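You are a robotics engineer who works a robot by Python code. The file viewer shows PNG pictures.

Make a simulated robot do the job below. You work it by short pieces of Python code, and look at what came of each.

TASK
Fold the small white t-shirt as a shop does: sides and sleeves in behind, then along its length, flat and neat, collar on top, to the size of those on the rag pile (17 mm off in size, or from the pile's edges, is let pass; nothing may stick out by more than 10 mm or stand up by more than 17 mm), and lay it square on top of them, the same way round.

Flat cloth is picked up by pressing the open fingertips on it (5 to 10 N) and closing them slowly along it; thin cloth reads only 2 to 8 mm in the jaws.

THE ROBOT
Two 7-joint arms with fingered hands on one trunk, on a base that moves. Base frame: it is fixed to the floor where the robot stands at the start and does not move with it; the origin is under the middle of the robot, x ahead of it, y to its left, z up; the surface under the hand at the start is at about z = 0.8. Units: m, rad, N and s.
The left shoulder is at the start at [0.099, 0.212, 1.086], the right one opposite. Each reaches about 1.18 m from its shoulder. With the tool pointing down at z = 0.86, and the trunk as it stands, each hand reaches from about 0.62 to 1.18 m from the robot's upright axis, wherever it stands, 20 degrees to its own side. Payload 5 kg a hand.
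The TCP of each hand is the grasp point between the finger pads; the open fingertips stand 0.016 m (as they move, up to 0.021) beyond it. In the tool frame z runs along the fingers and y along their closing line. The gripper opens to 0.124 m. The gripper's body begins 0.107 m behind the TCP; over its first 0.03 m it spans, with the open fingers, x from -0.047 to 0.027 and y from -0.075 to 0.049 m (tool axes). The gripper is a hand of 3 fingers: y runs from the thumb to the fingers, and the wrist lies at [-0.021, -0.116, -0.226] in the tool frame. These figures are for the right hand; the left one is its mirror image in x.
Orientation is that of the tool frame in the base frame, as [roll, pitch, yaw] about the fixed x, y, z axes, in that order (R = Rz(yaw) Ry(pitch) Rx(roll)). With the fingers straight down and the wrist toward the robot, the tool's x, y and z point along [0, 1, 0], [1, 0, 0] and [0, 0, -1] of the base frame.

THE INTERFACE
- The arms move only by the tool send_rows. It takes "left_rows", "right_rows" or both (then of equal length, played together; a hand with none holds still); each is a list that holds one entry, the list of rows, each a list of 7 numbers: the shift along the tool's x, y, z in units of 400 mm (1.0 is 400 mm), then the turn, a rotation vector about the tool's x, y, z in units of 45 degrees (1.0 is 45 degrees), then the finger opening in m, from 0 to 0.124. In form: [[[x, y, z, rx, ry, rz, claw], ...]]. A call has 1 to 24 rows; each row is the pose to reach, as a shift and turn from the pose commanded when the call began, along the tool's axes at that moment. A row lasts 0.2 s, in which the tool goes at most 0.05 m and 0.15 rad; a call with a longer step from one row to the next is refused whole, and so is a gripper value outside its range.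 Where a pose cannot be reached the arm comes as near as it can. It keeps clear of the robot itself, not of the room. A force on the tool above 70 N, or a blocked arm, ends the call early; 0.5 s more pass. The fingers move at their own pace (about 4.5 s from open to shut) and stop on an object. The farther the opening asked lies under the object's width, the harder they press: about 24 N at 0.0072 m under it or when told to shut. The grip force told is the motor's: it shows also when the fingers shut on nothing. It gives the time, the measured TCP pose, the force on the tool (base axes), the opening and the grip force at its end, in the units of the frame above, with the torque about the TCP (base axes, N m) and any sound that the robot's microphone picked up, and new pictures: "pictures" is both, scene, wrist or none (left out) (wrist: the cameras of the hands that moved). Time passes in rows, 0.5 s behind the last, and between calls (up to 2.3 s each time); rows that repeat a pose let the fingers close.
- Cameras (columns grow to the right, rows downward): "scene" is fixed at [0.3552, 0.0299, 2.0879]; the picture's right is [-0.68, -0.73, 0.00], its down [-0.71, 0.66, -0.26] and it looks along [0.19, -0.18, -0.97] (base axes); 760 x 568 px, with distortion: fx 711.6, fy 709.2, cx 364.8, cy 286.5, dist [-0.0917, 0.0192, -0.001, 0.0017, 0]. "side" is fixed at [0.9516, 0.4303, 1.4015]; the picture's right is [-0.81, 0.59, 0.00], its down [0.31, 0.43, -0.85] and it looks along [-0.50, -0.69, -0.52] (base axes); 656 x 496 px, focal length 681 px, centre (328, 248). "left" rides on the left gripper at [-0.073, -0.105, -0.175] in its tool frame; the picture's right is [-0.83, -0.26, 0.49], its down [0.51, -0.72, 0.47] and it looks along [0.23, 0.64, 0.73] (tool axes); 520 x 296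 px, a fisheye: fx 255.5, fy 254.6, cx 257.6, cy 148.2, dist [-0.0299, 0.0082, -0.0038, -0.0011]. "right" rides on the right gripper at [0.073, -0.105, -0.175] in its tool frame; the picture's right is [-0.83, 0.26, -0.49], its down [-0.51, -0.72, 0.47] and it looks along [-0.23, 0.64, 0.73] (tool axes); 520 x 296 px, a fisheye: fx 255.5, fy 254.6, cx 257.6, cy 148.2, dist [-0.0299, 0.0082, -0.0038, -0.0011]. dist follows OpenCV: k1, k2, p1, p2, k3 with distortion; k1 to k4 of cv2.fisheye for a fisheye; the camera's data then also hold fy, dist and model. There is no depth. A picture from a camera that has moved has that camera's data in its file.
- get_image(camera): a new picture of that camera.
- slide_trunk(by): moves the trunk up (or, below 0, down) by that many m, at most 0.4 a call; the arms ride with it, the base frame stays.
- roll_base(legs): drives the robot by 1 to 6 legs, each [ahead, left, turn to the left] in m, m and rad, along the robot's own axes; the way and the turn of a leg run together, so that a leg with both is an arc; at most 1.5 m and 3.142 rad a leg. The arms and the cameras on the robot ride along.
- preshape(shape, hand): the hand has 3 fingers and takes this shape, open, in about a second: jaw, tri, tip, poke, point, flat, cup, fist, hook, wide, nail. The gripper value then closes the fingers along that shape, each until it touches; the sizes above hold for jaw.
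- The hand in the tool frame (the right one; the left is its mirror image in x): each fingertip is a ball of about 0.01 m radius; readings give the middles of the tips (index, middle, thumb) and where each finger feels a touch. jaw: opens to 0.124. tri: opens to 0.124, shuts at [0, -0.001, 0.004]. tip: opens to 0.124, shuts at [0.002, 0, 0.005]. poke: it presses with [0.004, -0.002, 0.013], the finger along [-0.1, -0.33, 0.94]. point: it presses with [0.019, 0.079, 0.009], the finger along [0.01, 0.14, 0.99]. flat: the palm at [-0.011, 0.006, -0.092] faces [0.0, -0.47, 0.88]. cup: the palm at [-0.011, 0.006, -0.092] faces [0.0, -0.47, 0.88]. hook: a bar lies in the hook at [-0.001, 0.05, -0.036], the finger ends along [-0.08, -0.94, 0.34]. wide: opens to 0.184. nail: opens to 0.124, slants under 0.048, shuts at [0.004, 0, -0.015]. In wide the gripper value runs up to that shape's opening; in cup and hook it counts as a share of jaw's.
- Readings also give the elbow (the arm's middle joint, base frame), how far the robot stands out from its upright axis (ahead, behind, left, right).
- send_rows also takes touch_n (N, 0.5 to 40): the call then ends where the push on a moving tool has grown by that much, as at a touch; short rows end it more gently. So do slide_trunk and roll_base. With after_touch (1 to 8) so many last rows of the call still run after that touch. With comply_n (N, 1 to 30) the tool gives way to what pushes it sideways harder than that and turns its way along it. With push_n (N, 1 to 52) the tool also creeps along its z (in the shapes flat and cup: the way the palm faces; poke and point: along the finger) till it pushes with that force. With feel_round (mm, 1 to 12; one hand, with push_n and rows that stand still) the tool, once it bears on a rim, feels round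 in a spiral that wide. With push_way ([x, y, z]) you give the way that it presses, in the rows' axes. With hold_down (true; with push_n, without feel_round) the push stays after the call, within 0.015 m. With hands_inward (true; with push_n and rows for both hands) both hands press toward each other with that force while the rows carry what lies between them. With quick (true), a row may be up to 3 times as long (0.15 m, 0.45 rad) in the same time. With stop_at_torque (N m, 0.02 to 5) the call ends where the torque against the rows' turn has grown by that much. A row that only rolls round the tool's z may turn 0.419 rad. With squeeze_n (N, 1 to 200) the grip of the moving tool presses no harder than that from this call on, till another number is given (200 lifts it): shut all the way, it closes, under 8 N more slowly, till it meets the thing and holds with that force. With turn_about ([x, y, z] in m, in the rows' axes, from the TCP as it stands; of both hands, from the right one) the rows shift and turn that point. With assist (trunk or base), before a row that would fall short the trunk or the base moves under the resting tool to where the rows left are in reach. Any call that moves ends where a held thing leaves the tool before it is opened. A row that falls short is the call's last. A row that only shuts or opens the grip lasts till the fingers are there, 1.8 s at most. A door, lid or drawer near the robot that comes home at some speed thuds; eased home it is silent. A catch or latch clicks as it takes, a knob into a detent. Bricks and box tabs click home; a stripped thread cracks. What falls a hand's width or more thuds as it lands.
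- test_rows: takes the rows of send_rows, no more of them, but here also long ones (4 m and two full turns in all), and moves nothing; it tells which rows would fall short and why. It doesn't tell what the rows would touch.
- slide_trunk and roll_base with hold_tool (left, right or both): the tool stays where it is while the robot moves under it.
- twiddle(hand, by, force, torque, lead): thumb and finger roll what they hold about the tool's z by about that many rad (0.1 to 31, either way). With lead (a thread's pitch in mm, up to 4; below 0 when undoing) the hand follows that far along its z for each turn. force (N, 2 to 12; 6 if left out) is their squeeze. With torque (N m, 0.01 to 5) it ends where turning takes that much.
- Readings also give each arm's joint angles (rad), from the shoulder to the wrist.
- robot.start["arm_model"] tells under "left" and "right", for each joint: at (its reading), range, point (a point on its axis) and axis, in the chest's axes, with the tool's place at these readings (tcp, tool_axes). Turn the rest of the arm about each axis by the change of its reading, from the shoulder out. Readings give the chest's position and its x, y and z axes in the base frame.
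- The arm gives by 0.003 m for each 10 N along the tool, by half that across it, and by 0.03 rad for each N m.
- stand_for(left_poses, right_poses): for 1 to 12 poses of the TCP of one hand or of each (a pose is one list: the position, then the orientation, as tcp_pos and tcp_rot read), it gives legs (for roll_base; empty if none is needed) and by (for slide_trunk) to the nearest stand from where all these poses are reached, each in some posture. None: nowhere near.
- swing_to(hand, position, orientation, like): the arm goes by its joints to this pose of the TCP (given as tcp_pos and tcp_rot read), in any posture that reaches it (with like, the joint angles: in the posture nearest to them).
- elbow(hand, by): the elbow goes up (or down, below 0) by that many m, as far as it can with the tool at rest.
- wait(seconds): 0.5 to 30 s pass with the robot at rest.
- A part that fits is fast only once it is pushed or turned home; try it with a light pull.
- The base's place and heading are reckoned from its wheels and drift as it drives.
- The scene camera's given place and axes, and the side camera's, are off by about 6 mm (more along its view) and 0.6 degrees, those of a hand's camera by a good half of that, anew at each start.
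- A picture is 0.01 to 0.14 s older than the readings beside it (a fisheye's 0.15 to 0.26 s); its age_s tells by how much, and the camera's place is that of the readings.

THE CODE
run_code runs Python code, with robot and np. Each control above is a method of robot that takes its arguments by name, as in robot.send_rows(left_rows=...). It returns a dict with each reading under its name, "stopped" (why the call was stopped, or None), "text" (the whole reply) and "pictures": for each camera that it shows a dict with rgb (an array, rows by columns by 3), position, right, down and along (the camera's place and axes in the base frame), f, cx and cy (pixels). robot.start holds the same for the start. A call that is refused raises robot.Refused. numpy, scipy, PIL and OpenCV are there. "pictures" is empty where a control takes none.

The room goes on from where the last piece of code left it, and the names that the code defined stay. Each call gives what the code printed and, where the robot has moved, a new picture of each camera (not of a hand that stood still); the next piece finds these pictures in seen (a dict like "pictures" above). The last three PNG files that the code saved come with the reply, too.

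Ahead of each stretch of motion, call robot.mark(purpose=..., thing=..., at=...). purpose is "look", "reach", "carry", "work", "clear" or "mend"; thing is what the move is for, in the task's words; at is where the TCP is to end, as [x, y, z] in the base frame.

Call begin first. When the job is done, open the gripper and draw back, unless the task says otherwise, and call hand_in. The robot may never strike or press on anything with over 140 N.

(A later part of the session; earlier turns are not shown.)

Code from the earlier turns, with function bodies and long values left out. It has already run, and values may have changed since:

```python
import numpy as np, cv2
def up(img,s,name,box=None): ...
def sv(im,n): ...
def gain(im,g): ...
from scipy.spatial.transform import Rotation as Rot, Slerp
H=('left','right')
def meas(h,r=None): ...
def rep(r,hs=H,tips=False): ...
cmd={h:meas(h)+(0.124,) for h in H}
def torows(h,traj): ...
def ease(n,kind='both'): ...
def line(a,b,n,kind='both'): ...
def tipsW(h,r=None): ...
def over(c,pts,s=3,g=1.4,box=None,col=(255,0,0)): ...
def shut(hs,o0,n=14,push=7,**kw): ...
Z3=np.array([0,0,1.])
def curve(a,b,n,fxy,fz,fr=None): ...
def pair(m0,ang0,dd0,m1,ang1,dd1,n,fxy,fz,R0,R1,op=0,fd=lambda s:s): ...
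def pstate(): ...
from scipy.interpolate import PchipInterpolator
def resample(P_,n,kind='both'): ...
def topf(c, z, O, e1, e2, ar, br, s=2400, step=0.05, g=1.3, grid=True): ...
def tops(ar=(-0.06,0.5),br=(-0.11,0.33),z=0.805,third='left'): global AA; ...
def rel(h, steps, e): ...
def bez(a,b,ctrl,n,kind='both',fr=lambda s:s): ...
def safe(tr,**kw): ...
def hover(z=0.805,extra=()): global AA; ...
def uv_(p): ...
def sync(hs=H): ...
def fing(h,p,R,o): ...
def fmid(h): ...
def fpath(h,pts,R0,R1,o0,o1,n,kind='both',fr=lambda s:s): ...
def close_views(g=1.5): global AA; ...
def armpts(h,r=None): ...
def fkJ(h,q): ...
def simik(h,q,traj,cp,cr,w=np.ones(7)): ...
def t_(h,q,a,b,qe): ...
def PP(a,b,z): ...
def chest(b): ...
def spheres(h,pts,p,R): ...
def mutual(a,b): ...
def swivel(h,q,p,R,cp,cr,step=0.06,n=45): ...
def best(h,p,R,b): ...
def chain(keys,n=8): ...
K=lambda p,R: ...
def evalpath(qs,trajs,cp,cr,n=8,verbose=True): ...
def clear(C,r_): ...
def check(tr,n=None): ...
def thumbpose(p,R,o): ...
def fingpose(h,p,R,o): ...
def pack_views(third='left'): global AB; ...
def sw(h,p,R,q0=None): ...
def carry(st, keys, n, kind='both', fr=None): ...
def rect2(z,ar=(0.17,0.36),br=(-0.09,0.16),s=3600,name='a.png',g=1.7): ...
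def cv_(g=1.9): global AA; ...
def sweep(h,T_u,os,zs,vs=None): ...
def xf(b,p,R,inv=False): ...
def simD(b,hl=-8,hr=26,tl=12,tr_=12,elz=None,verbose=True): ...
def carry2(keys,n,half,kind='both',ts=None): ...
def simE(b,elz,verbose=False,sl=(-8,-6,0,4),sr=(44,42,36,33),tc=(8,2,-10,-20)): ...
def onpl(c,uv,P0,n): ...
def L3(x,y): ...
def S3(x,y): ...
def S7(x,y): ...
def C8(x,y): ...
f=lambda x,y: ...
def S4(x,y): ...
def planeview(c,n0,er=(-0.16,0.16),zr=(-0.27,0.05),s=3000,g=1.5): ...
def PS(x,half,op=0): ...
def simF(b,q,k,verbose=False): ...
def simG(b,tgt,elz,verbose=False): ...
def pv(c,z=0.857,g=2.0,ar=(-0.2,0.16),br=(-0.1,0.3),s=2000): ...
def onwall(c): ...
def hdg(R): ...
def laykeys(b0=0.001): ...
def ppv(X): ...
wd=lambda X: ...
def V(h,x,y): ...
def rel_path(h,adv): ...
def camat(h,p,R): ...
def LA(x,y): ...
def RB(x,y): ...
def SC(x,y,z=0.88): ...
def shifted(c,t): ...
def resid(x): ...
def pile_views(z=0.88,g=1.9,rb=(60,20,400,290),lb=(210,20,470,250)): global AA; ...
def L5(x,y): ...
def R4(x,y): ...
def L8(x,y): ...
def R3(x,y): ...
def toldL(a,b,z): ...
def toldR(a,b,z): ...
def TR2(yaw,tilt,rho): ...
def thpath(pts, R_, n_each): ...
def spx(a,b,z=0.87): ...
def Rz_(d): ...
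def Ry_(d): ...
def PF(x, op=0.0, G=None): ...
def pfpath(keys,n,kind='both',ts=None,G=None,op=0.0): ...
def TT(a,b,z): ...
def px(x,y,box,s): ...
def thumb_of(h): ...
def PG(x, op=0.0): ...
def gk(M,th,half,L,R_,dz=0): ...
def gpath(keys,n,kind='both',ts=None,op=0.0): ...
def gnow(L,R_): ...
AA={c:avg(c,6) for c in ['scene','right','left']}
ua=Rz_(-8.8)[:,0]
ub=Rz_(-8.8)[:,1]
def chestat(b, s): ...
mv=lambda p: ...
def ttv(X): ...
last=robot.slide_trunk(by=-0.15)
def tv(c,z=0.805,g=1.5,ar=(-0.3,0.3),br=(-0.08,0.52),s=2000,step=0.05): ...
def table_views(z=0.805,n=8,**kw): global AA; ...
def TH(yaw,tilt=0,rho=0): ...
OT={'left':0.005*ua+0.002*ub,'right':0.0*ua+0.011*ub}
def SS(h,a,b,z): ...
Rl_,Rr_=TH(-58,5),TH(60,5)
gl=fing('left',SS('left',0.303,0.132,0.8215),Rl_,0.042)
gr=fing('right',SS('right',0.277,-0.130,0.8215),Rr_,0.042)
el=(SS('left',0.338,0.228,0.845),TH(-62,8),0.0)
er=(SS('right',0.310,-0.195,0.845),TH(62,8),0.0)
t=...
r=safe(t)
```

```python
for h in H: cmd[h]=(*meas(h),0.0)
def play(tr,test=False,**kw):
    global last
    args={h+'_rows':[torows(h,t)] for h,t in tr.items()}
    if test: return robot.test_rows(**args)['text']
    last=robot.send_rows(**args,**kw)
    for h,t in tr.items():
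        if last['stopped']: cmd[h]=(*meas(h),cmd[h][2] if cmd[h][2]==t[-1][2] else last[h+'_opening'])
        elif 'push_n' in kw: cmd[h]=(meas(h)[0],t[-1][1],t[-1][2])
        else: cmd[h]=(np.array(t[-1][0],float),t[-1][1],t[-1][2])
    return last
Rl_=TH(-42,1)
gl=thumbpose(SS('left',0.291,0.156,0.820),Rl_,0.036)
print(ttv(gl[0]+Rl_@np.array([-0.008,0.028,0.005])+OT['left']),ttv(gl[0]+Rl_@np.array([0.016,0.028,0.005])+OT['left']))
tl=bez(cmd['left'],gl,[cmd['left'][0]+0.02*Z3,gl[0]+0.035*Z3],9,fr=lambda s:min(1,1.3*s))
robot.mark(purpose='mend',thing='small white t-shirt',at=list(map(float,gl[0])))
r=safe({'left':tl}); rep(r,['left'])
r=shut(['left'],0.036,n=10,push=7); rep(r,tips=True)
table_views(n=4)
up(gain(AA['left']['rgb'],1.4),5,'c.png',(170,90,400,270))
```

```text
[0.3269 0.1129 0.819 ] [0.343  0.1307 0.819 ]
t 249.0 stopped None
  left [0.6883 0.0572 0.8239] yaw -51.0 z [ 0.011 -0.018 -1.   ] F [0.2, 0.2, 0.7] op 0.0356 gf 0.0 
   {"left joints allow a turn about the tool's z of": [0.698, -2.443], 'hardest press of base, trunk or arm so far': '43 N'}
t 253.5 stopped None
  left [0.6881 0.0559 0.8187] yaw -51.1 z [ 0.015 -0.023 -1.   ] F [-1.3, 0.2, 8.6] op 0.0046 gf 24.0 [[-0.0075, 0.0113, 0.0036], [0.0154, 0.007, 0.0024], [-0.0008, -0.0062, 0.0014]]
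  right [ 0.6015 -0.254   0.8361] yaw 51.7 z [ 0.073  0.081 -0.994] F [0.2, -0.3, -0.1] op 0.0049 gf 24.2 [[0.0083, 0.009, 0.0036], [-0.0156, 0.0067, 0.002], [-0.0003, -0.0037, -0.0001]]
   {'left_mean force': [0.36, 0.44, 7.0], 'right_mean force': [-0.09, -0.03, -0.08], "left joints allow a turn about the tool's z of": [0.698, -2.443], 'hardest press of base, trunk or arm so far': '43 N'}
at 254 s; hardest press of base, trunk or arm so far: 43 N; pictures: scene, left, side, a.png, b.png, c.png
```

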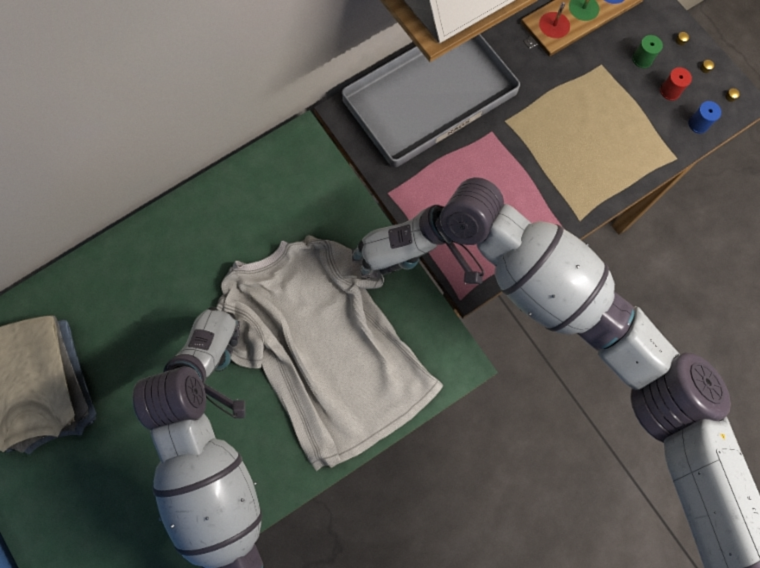

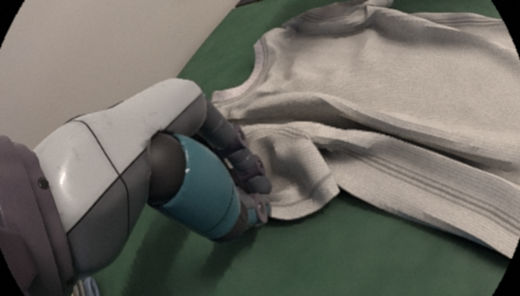

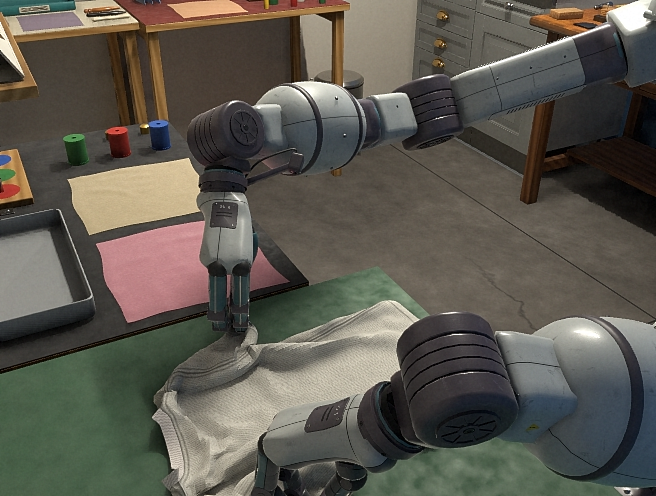

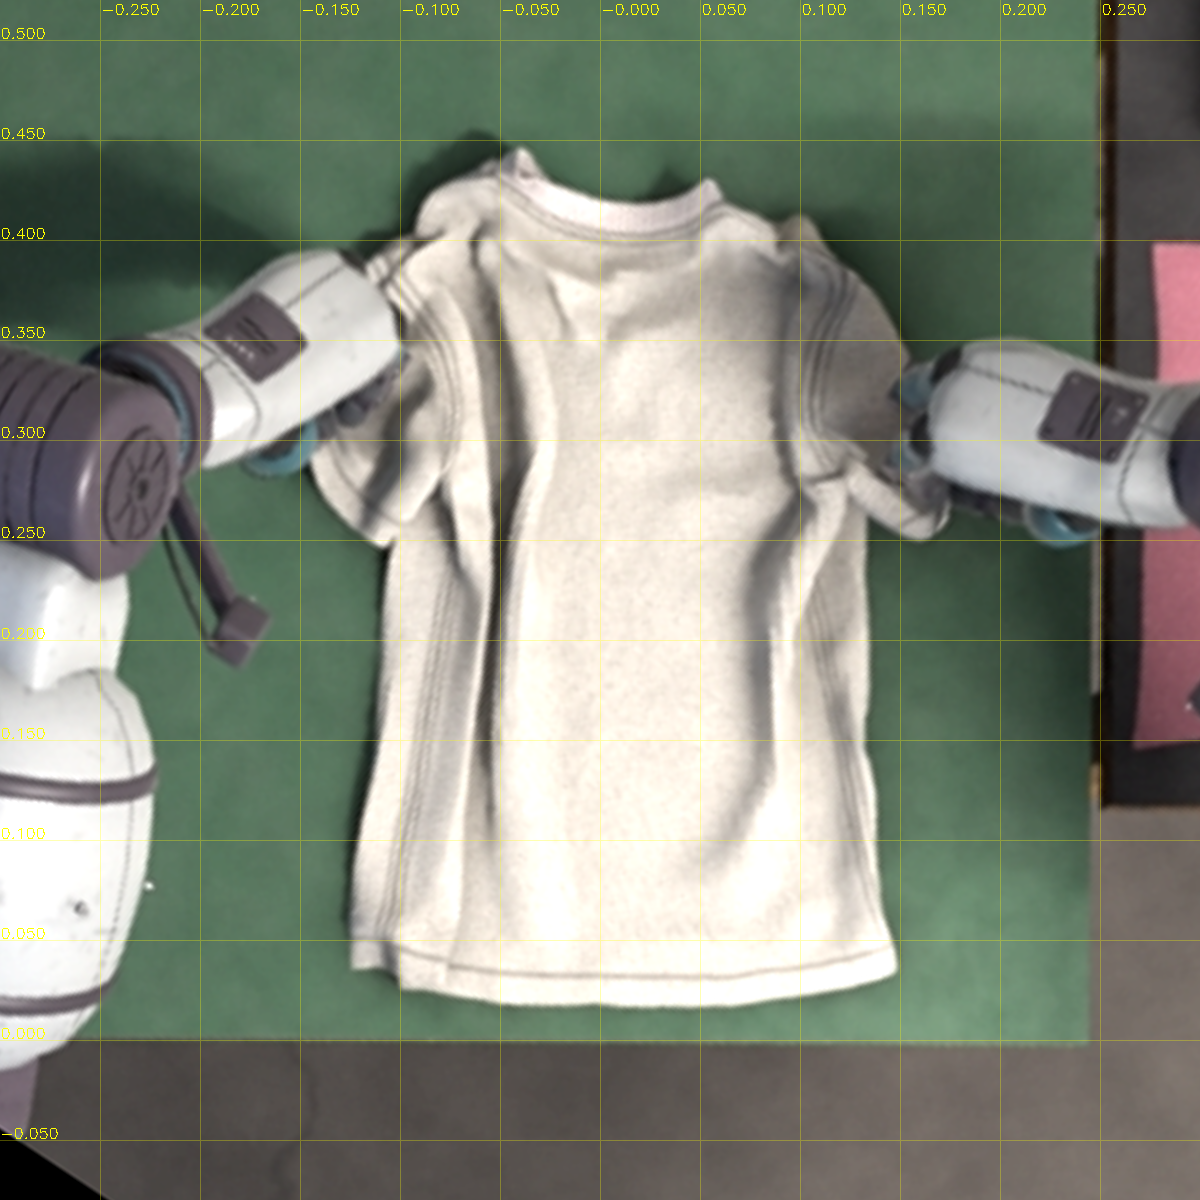

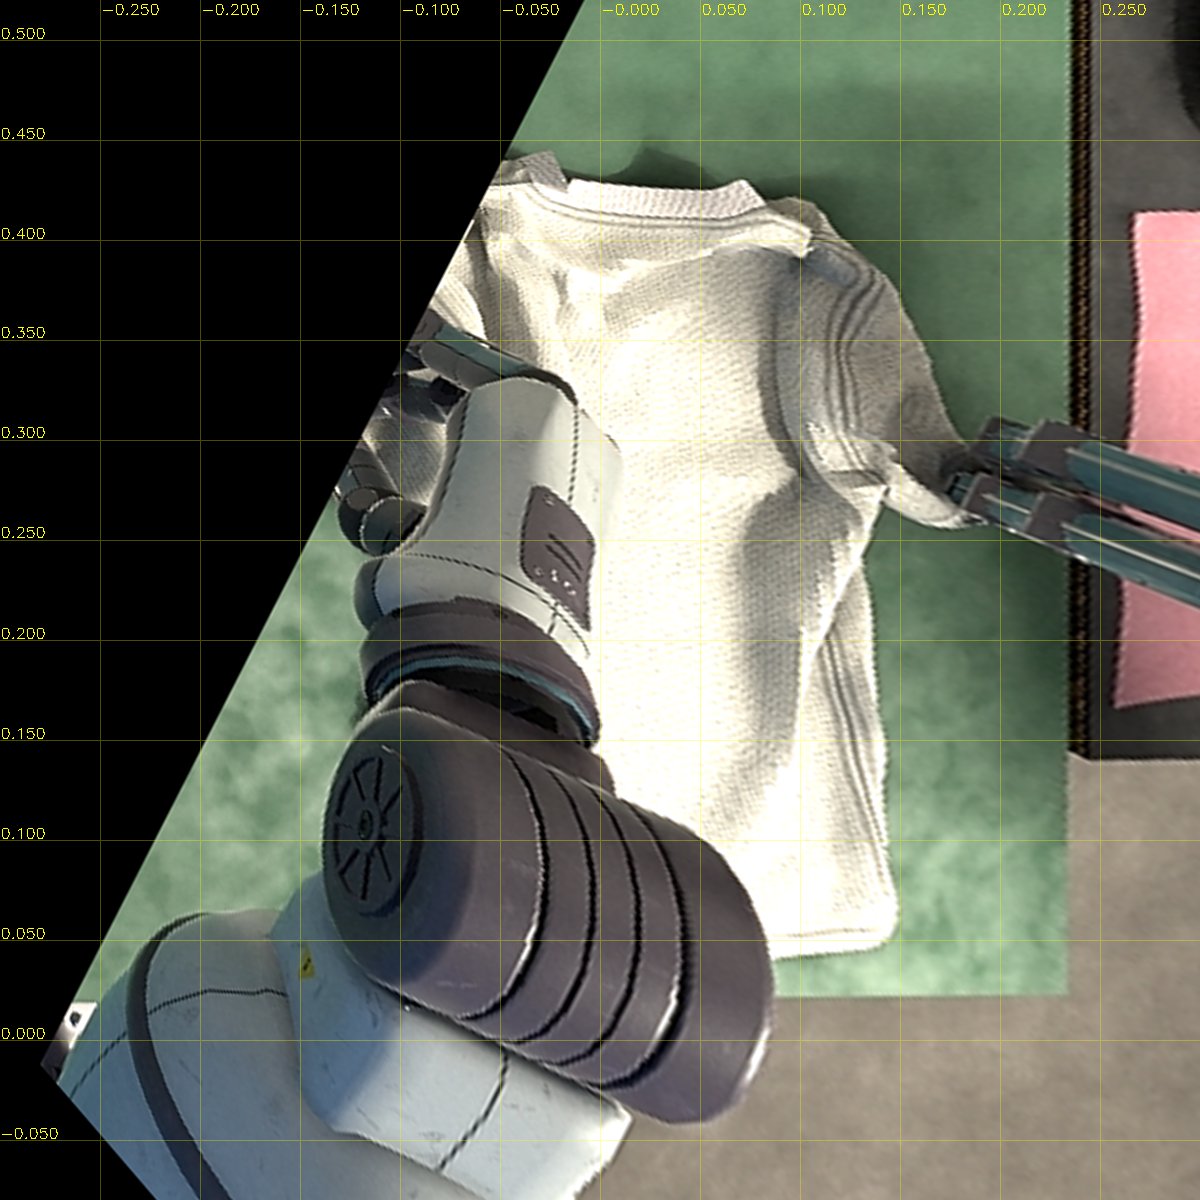

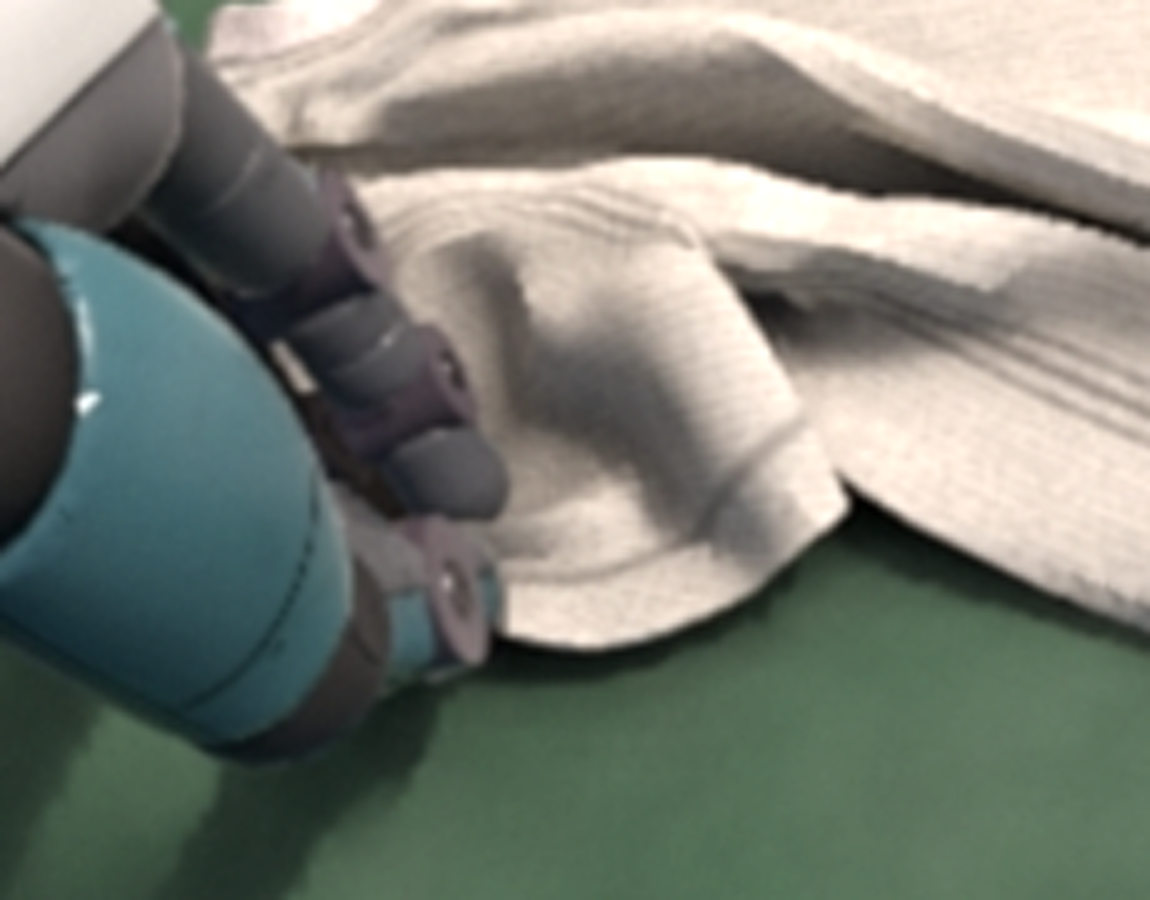

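```python
el=(SS('left',0.340,0.212,0.848),TH(-58,6),0.0); er=(SS('right',0.312,-0.197,0.845),TH(62,8),0.0)
t={'left':bez(cmd['left'],el,[cmd['left'][0]+0.035*Z3+0.01*ub],10),'right':line(cmd['right'],er,10)}
robot.mark(purpose='mend',thing='small white t-shirt',at=list(map(float,el[0])))
r=safe(t); rep(r,tips=True)
table_views(n=4)
up(gain(np.vstack([AA['left']['rgb'],AA['right']['rgb']]),1.4),2,'c.png')
```

```text
t 256.0 stopped None
  left [0.7286 0.127  0.843 ] yaw -66.6 z [ 0.043 -0.099 -0.994] F [0.0, -0.1, 0.3] op 0.0043 gf 24.5 [[-0.0089, 0.0113, 0.0039], [0.0154, 0.007, 0.0024], [-0.0011, -0.0067, 0.0011]]
  right [ 0.6413 -0.2829  0.8444] yaw 53.4 z [ 0.081  0.104 -0.991] F [0.0, 0.4, -0.3] op 0.0049 gf 24.3 [[0.0083, 0.009, 0.0036], [-0.0152, 0.0058, 0.0015], [-0.0003, -0.0037, -0.0001]]
   {"left joints allow a turn about the tool's z of": [0.175, -2.618], "right joints allow a turn about the tool's z of": [2.967, -0.349], 'hardest press of base, trunk or arm so far': '43 N'}
at 256 s; hardest press of base, trunk or arm so far: 43 N; pictures: scene, right, left, side, a.png, b.png, c.png
```

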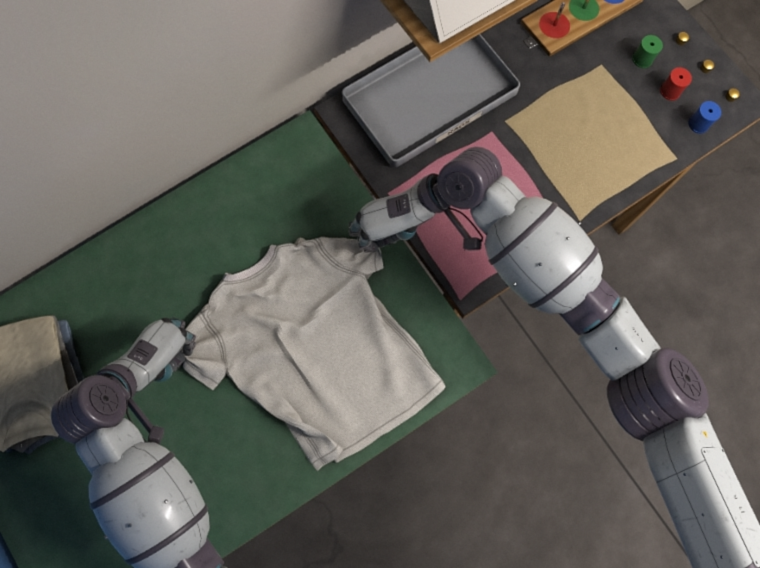

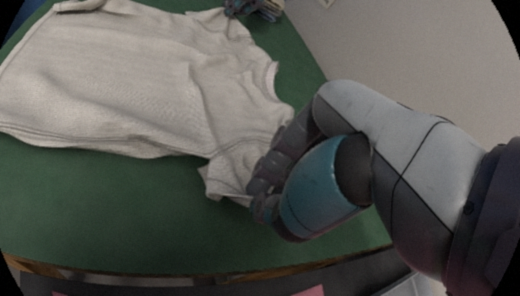

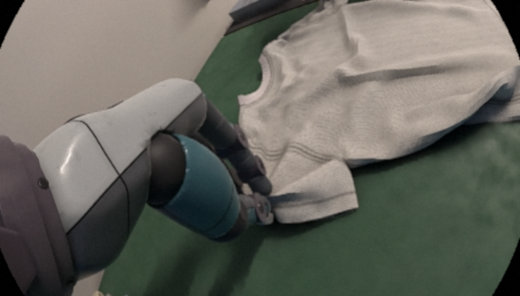

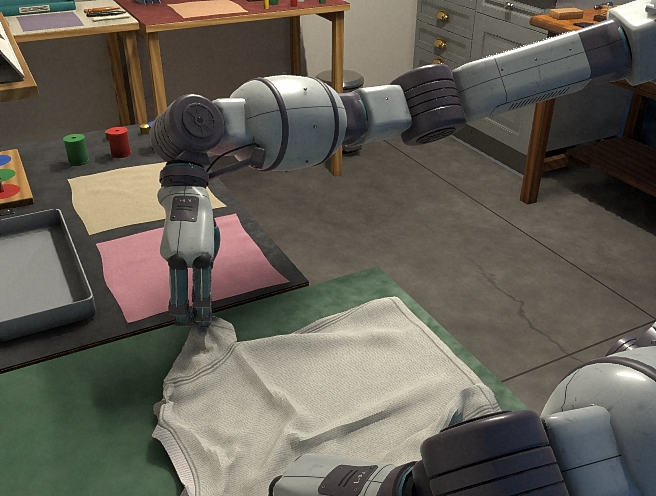

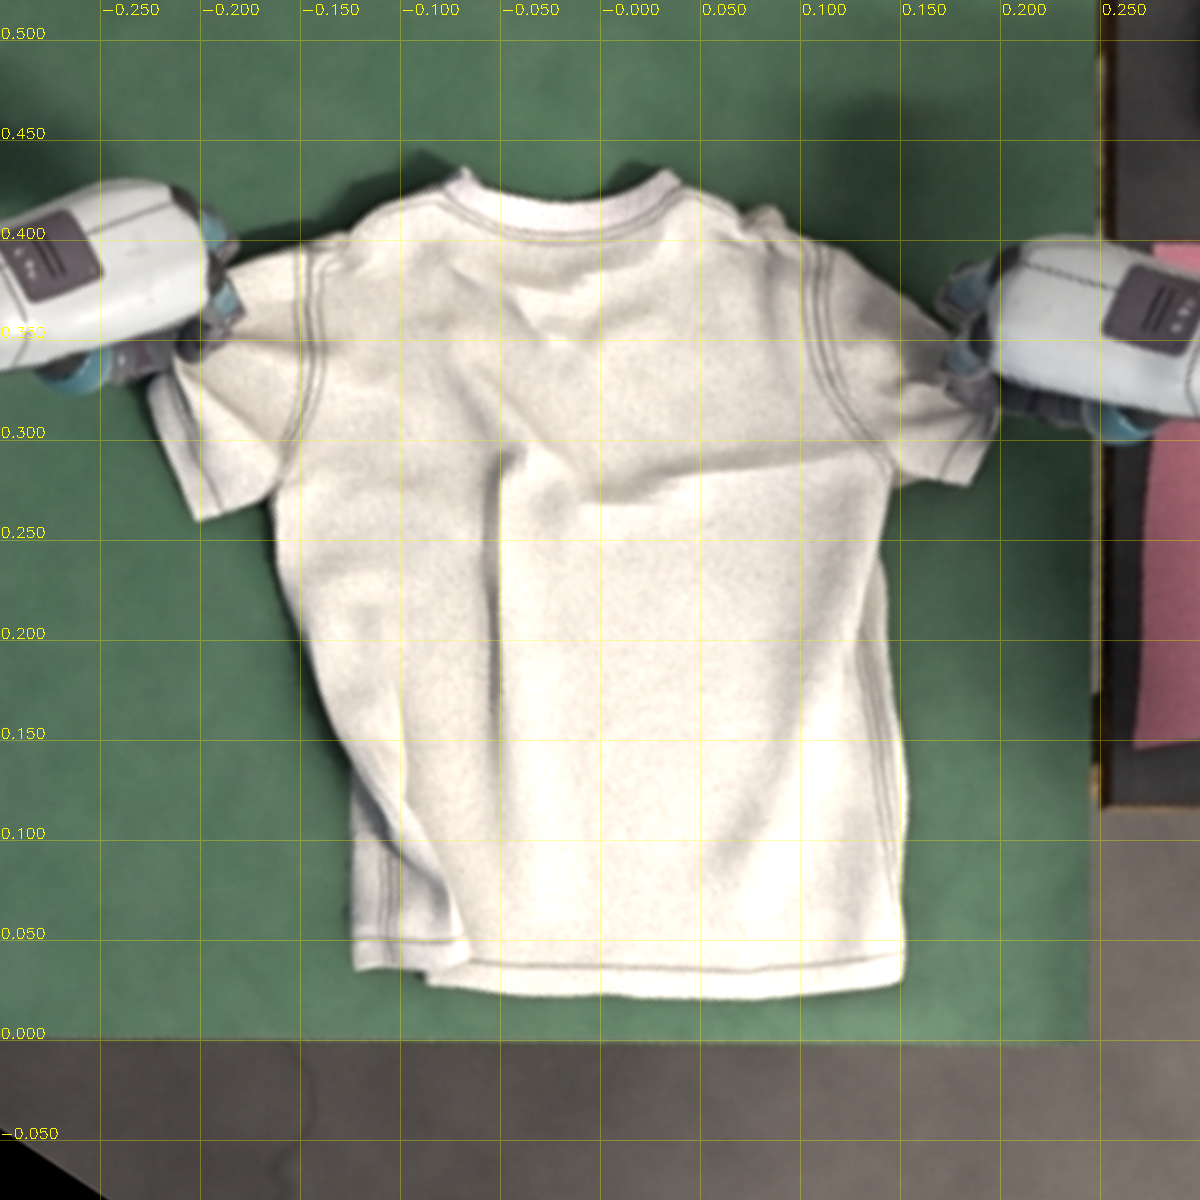

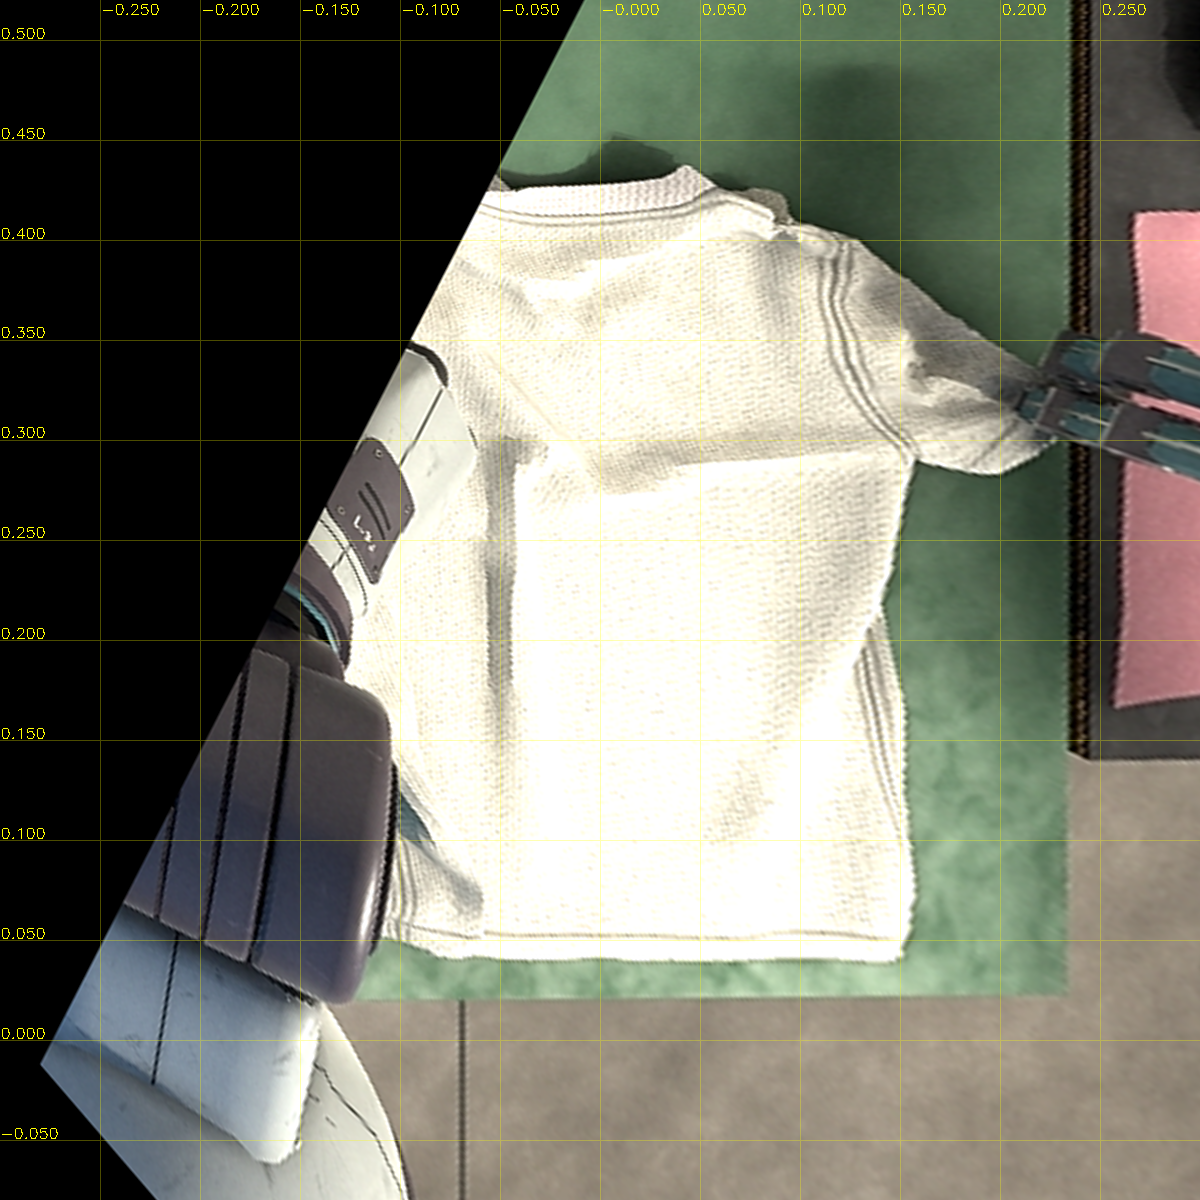

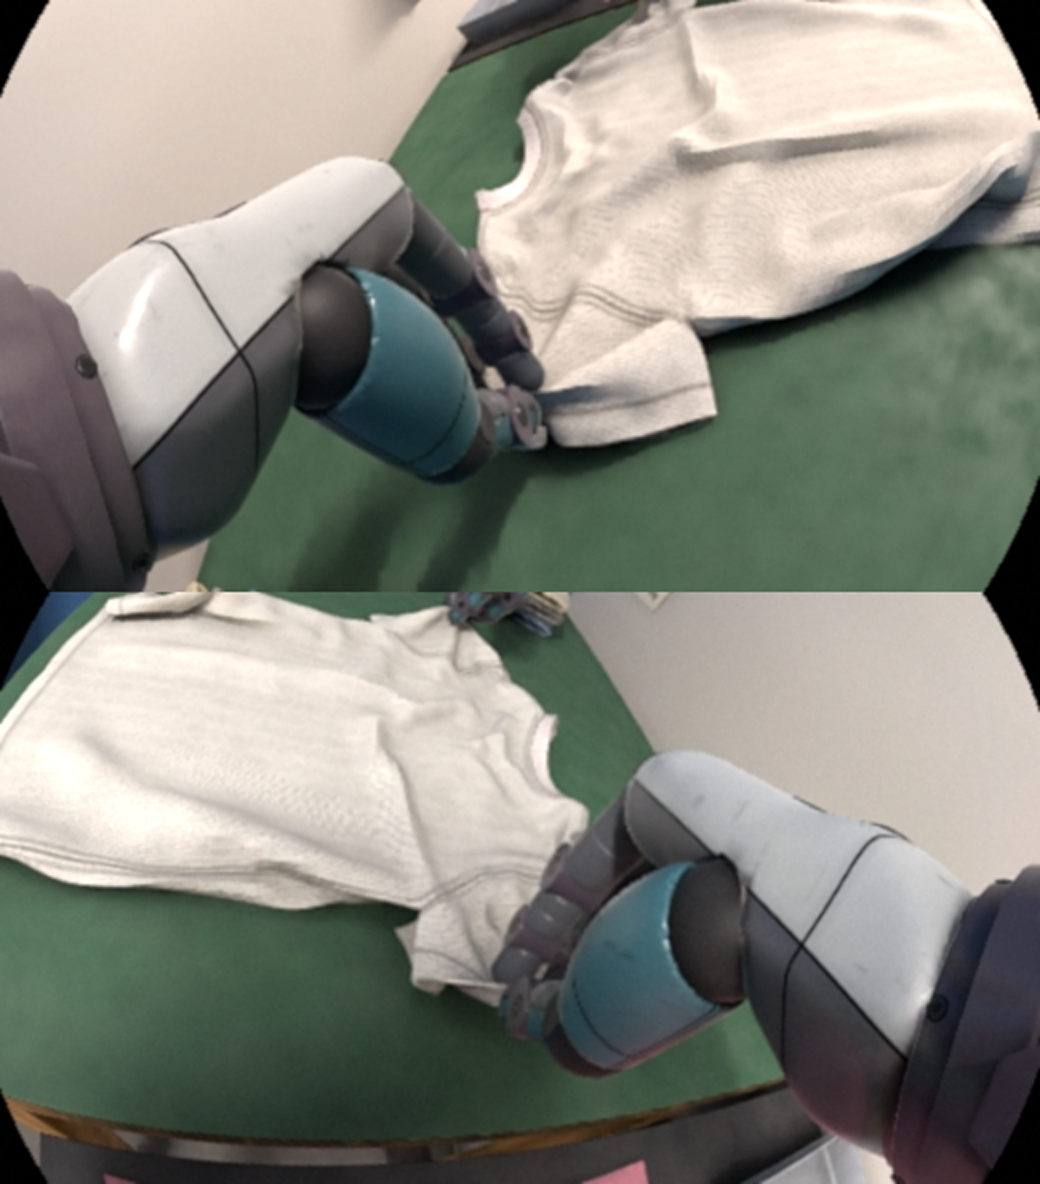

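```python
el=(SS('left',0.348,0.226,0.838),TH(-56,16),0.0); er=(SS('right',0.322,-0.208,0.838),TH(62,10),0.0)
t1={'left':line(cmd['left'],el,4),'right':line(cmd['right'],er,4)}
def arc(h,p0,bc,rs,a1,z1,R0,R1,n):
    # scene-frame arc about the crease line b=bc; rs: radius at the top and lateral reach at the end
    v=ttv(p0+OT[h]); sg=np.sign(v[1]-bc); z0=0.812
    r0=np.hypot(v[1]-bc,v[2]-z0); f0=np.arctan2(v[2]-z0,abs(v[1]-bc)); r1=np.hypot(rs[1],z1-z0); f1=np.pi-np.arctan2(z1-z0,rs[1])
    sl=Slerp([0,1],Rot.from_matrix([R0,R1])); out=[]
    rr=PchipInterpolator([0,0.5,0.8,1],[r0,rs[0],(rs[0]+r1)/2-0.004,r1])
    for s in ease(n):
        f=f0+(f1-f0)*s; r_=float(rr(s))
        out.append((SS(h,v[0]+(a1-v[0])*s,bc+sg*r_*np.cos(f),z0+r_*np.sin(f)),sl(min(s,1)).as_matrix(),0.0))
    return out
ar_=arc('right',er[0],-0.072,(0.115,0.126),0.318,0.828,er[1],TH(80,4),18)
t={'left':t1['left']+[el]*18,'right':t1['right']+ar_}
mn=check(t,4); print(play(t,test=True)[:300])
```

```text
Lpanel Lwall Ltab Rwall Rtab mutual mgL mgR errL errR
0 [ 0.209  0.286  0.094  0.3    0.125  0.344  0.647  0.644 -0.002 -0.   ] [0.25 0.34 0.96] [ 0.14 -0.38  1.01]
1 [ 0.209  0.286  0.094  0.3    0.136  0.334  0.686  0.649 -0.    -0.   ] [0.25 0.34 0.96] [ 0.15 -0.36  1.03]
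2 [ 0.209  0.286  0.094  0.301  0.181  0.262  0.686  0.618 -0.    -0.001] [0.25 0.34 0.96] [ 0.18 -0.32  1.06]
3 [ 0.209  0.286  0.094  0.296  0.198  0.174  0.686  0.473 -0.    -0.001] [0.25 0.34 0.96] [ 0.2  -0.25  1.07]
4 [ 0.209  0.286  0.094  0.289  0.143  0.114  0.686  0.048 -0.    -0.004] [0.25 0.34 0.96] [ 0.21 -0.17  1.1 ]
5 [ 0.209  0.286  0.094  0.292  0.12   0.104  0.686  0.048 -0.    -0.011] [0.25 0.34 0.96] [ 0.21 -0.16  1.08]
right hand would fall short: row 20, 21, 22 (row 20: the arm is stretched; short by 0.008 m and 0.0 rad; the last pose is in reach with the trunk moved by -0.05 m; with assist the robot looks for a place from which the rows are in reach)
left fingertips at the last pose, as now bent (base frame): [[
at 256 s; hardest press of base, trunk or arm so far: 43 N; pictures: scene, side
```

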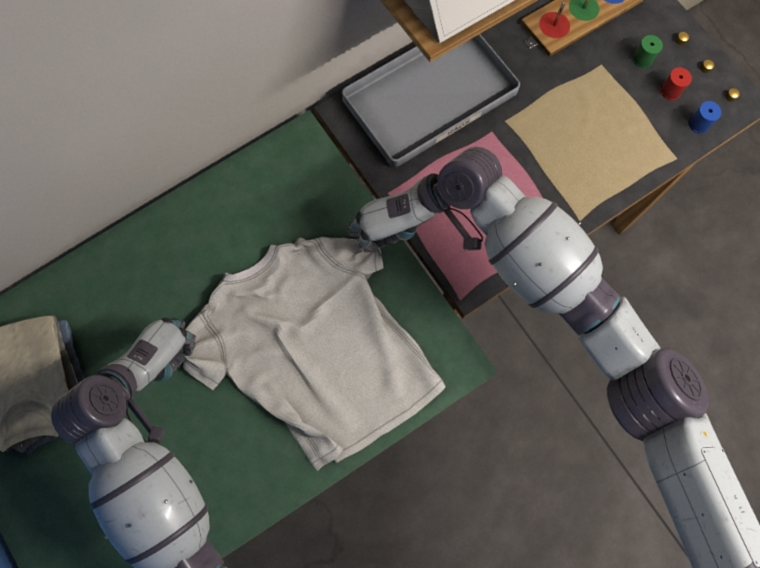

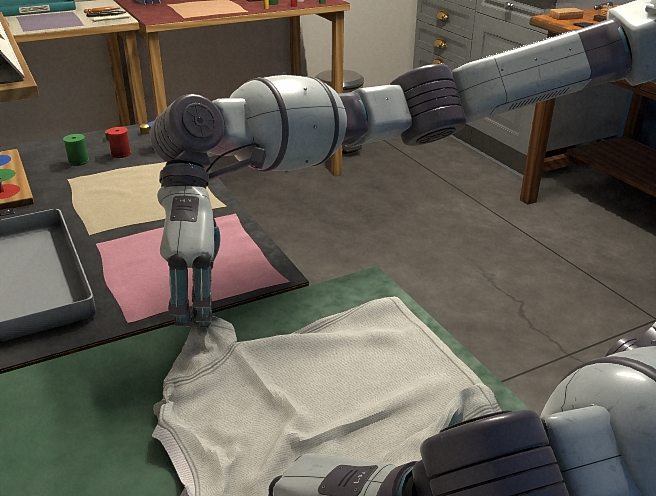

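```python
ar_=arc('right',er[0],-0.072,(0.115,0.126),0.318,0.829,er[1],TH(80,2,-15),18)
t={'left':t1['left']+[el]*18,'right':t1['right']+ar_}
mn=check(t,11); assert mn[5]>0.04
robot.mark(purpose='mend',thing='small white t-shirt',at=list(map(float,ar_[-1][0])))
r=safe(t); rep(r,tips=True)
table_views(n=4)
up(gain(np.vstack([AA['left']['rgb'],AA['right']['rgb']]),1.4),2,'c.png')
```

```text
Lpanel Lwall Ltab Rwall Rtab mutual mgL mgR errL errR
0 [ 0.209  0.286  0.094  0.3    0.125  0.282  0.647  0.644 -0.002 -0.   ] [0.25 0.34 0.96] [ 0.16 -0.35  1.04]
1 [ 0.209  0.286  0.094  0.31   0.12   0.103  0.686  0.526 -0.    -0.   ] [0.25 0.34 0.96] [ 0.18 -0.25  1.01]
t 261.2 stopped None
  left [0.7388 0.14   0.8327] yaw -64.9 z [ 0.117 -0.248 -0.962] F [0.1, 0.2, 0.8] op 0.0043 gf 24.3 [[-0.0089, 0.0113, 0.0039], [0.0154, 0.007, 0.0024], [-0.0011, -0.0067, 0.0011]]
  right [ 0.6858 -0.0355  0.8289] yaw 71.6 z [ 0.257 -0.048 -0.965] F [-0.2, 0.1, -0.3] op 0.0027 gf 24.6 [[0.0074, 0.01, 0.0032], [-0.0148, 0.005, 0.0008], [-0.0014, -0.0013, 0.0007]]
   {"left joints allow a turn about the tool's z of": [0.175, -2.793], "right joints allow a turn about the tool's z of": [2.793, -0.349], 'hardest press of base, trunk or arm so far': '43 N'}
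at 261 s; hardest press of base, trunk or arm so far: 43 N; pictures: scene, right, left, side, a.png, b.png, c.png
```

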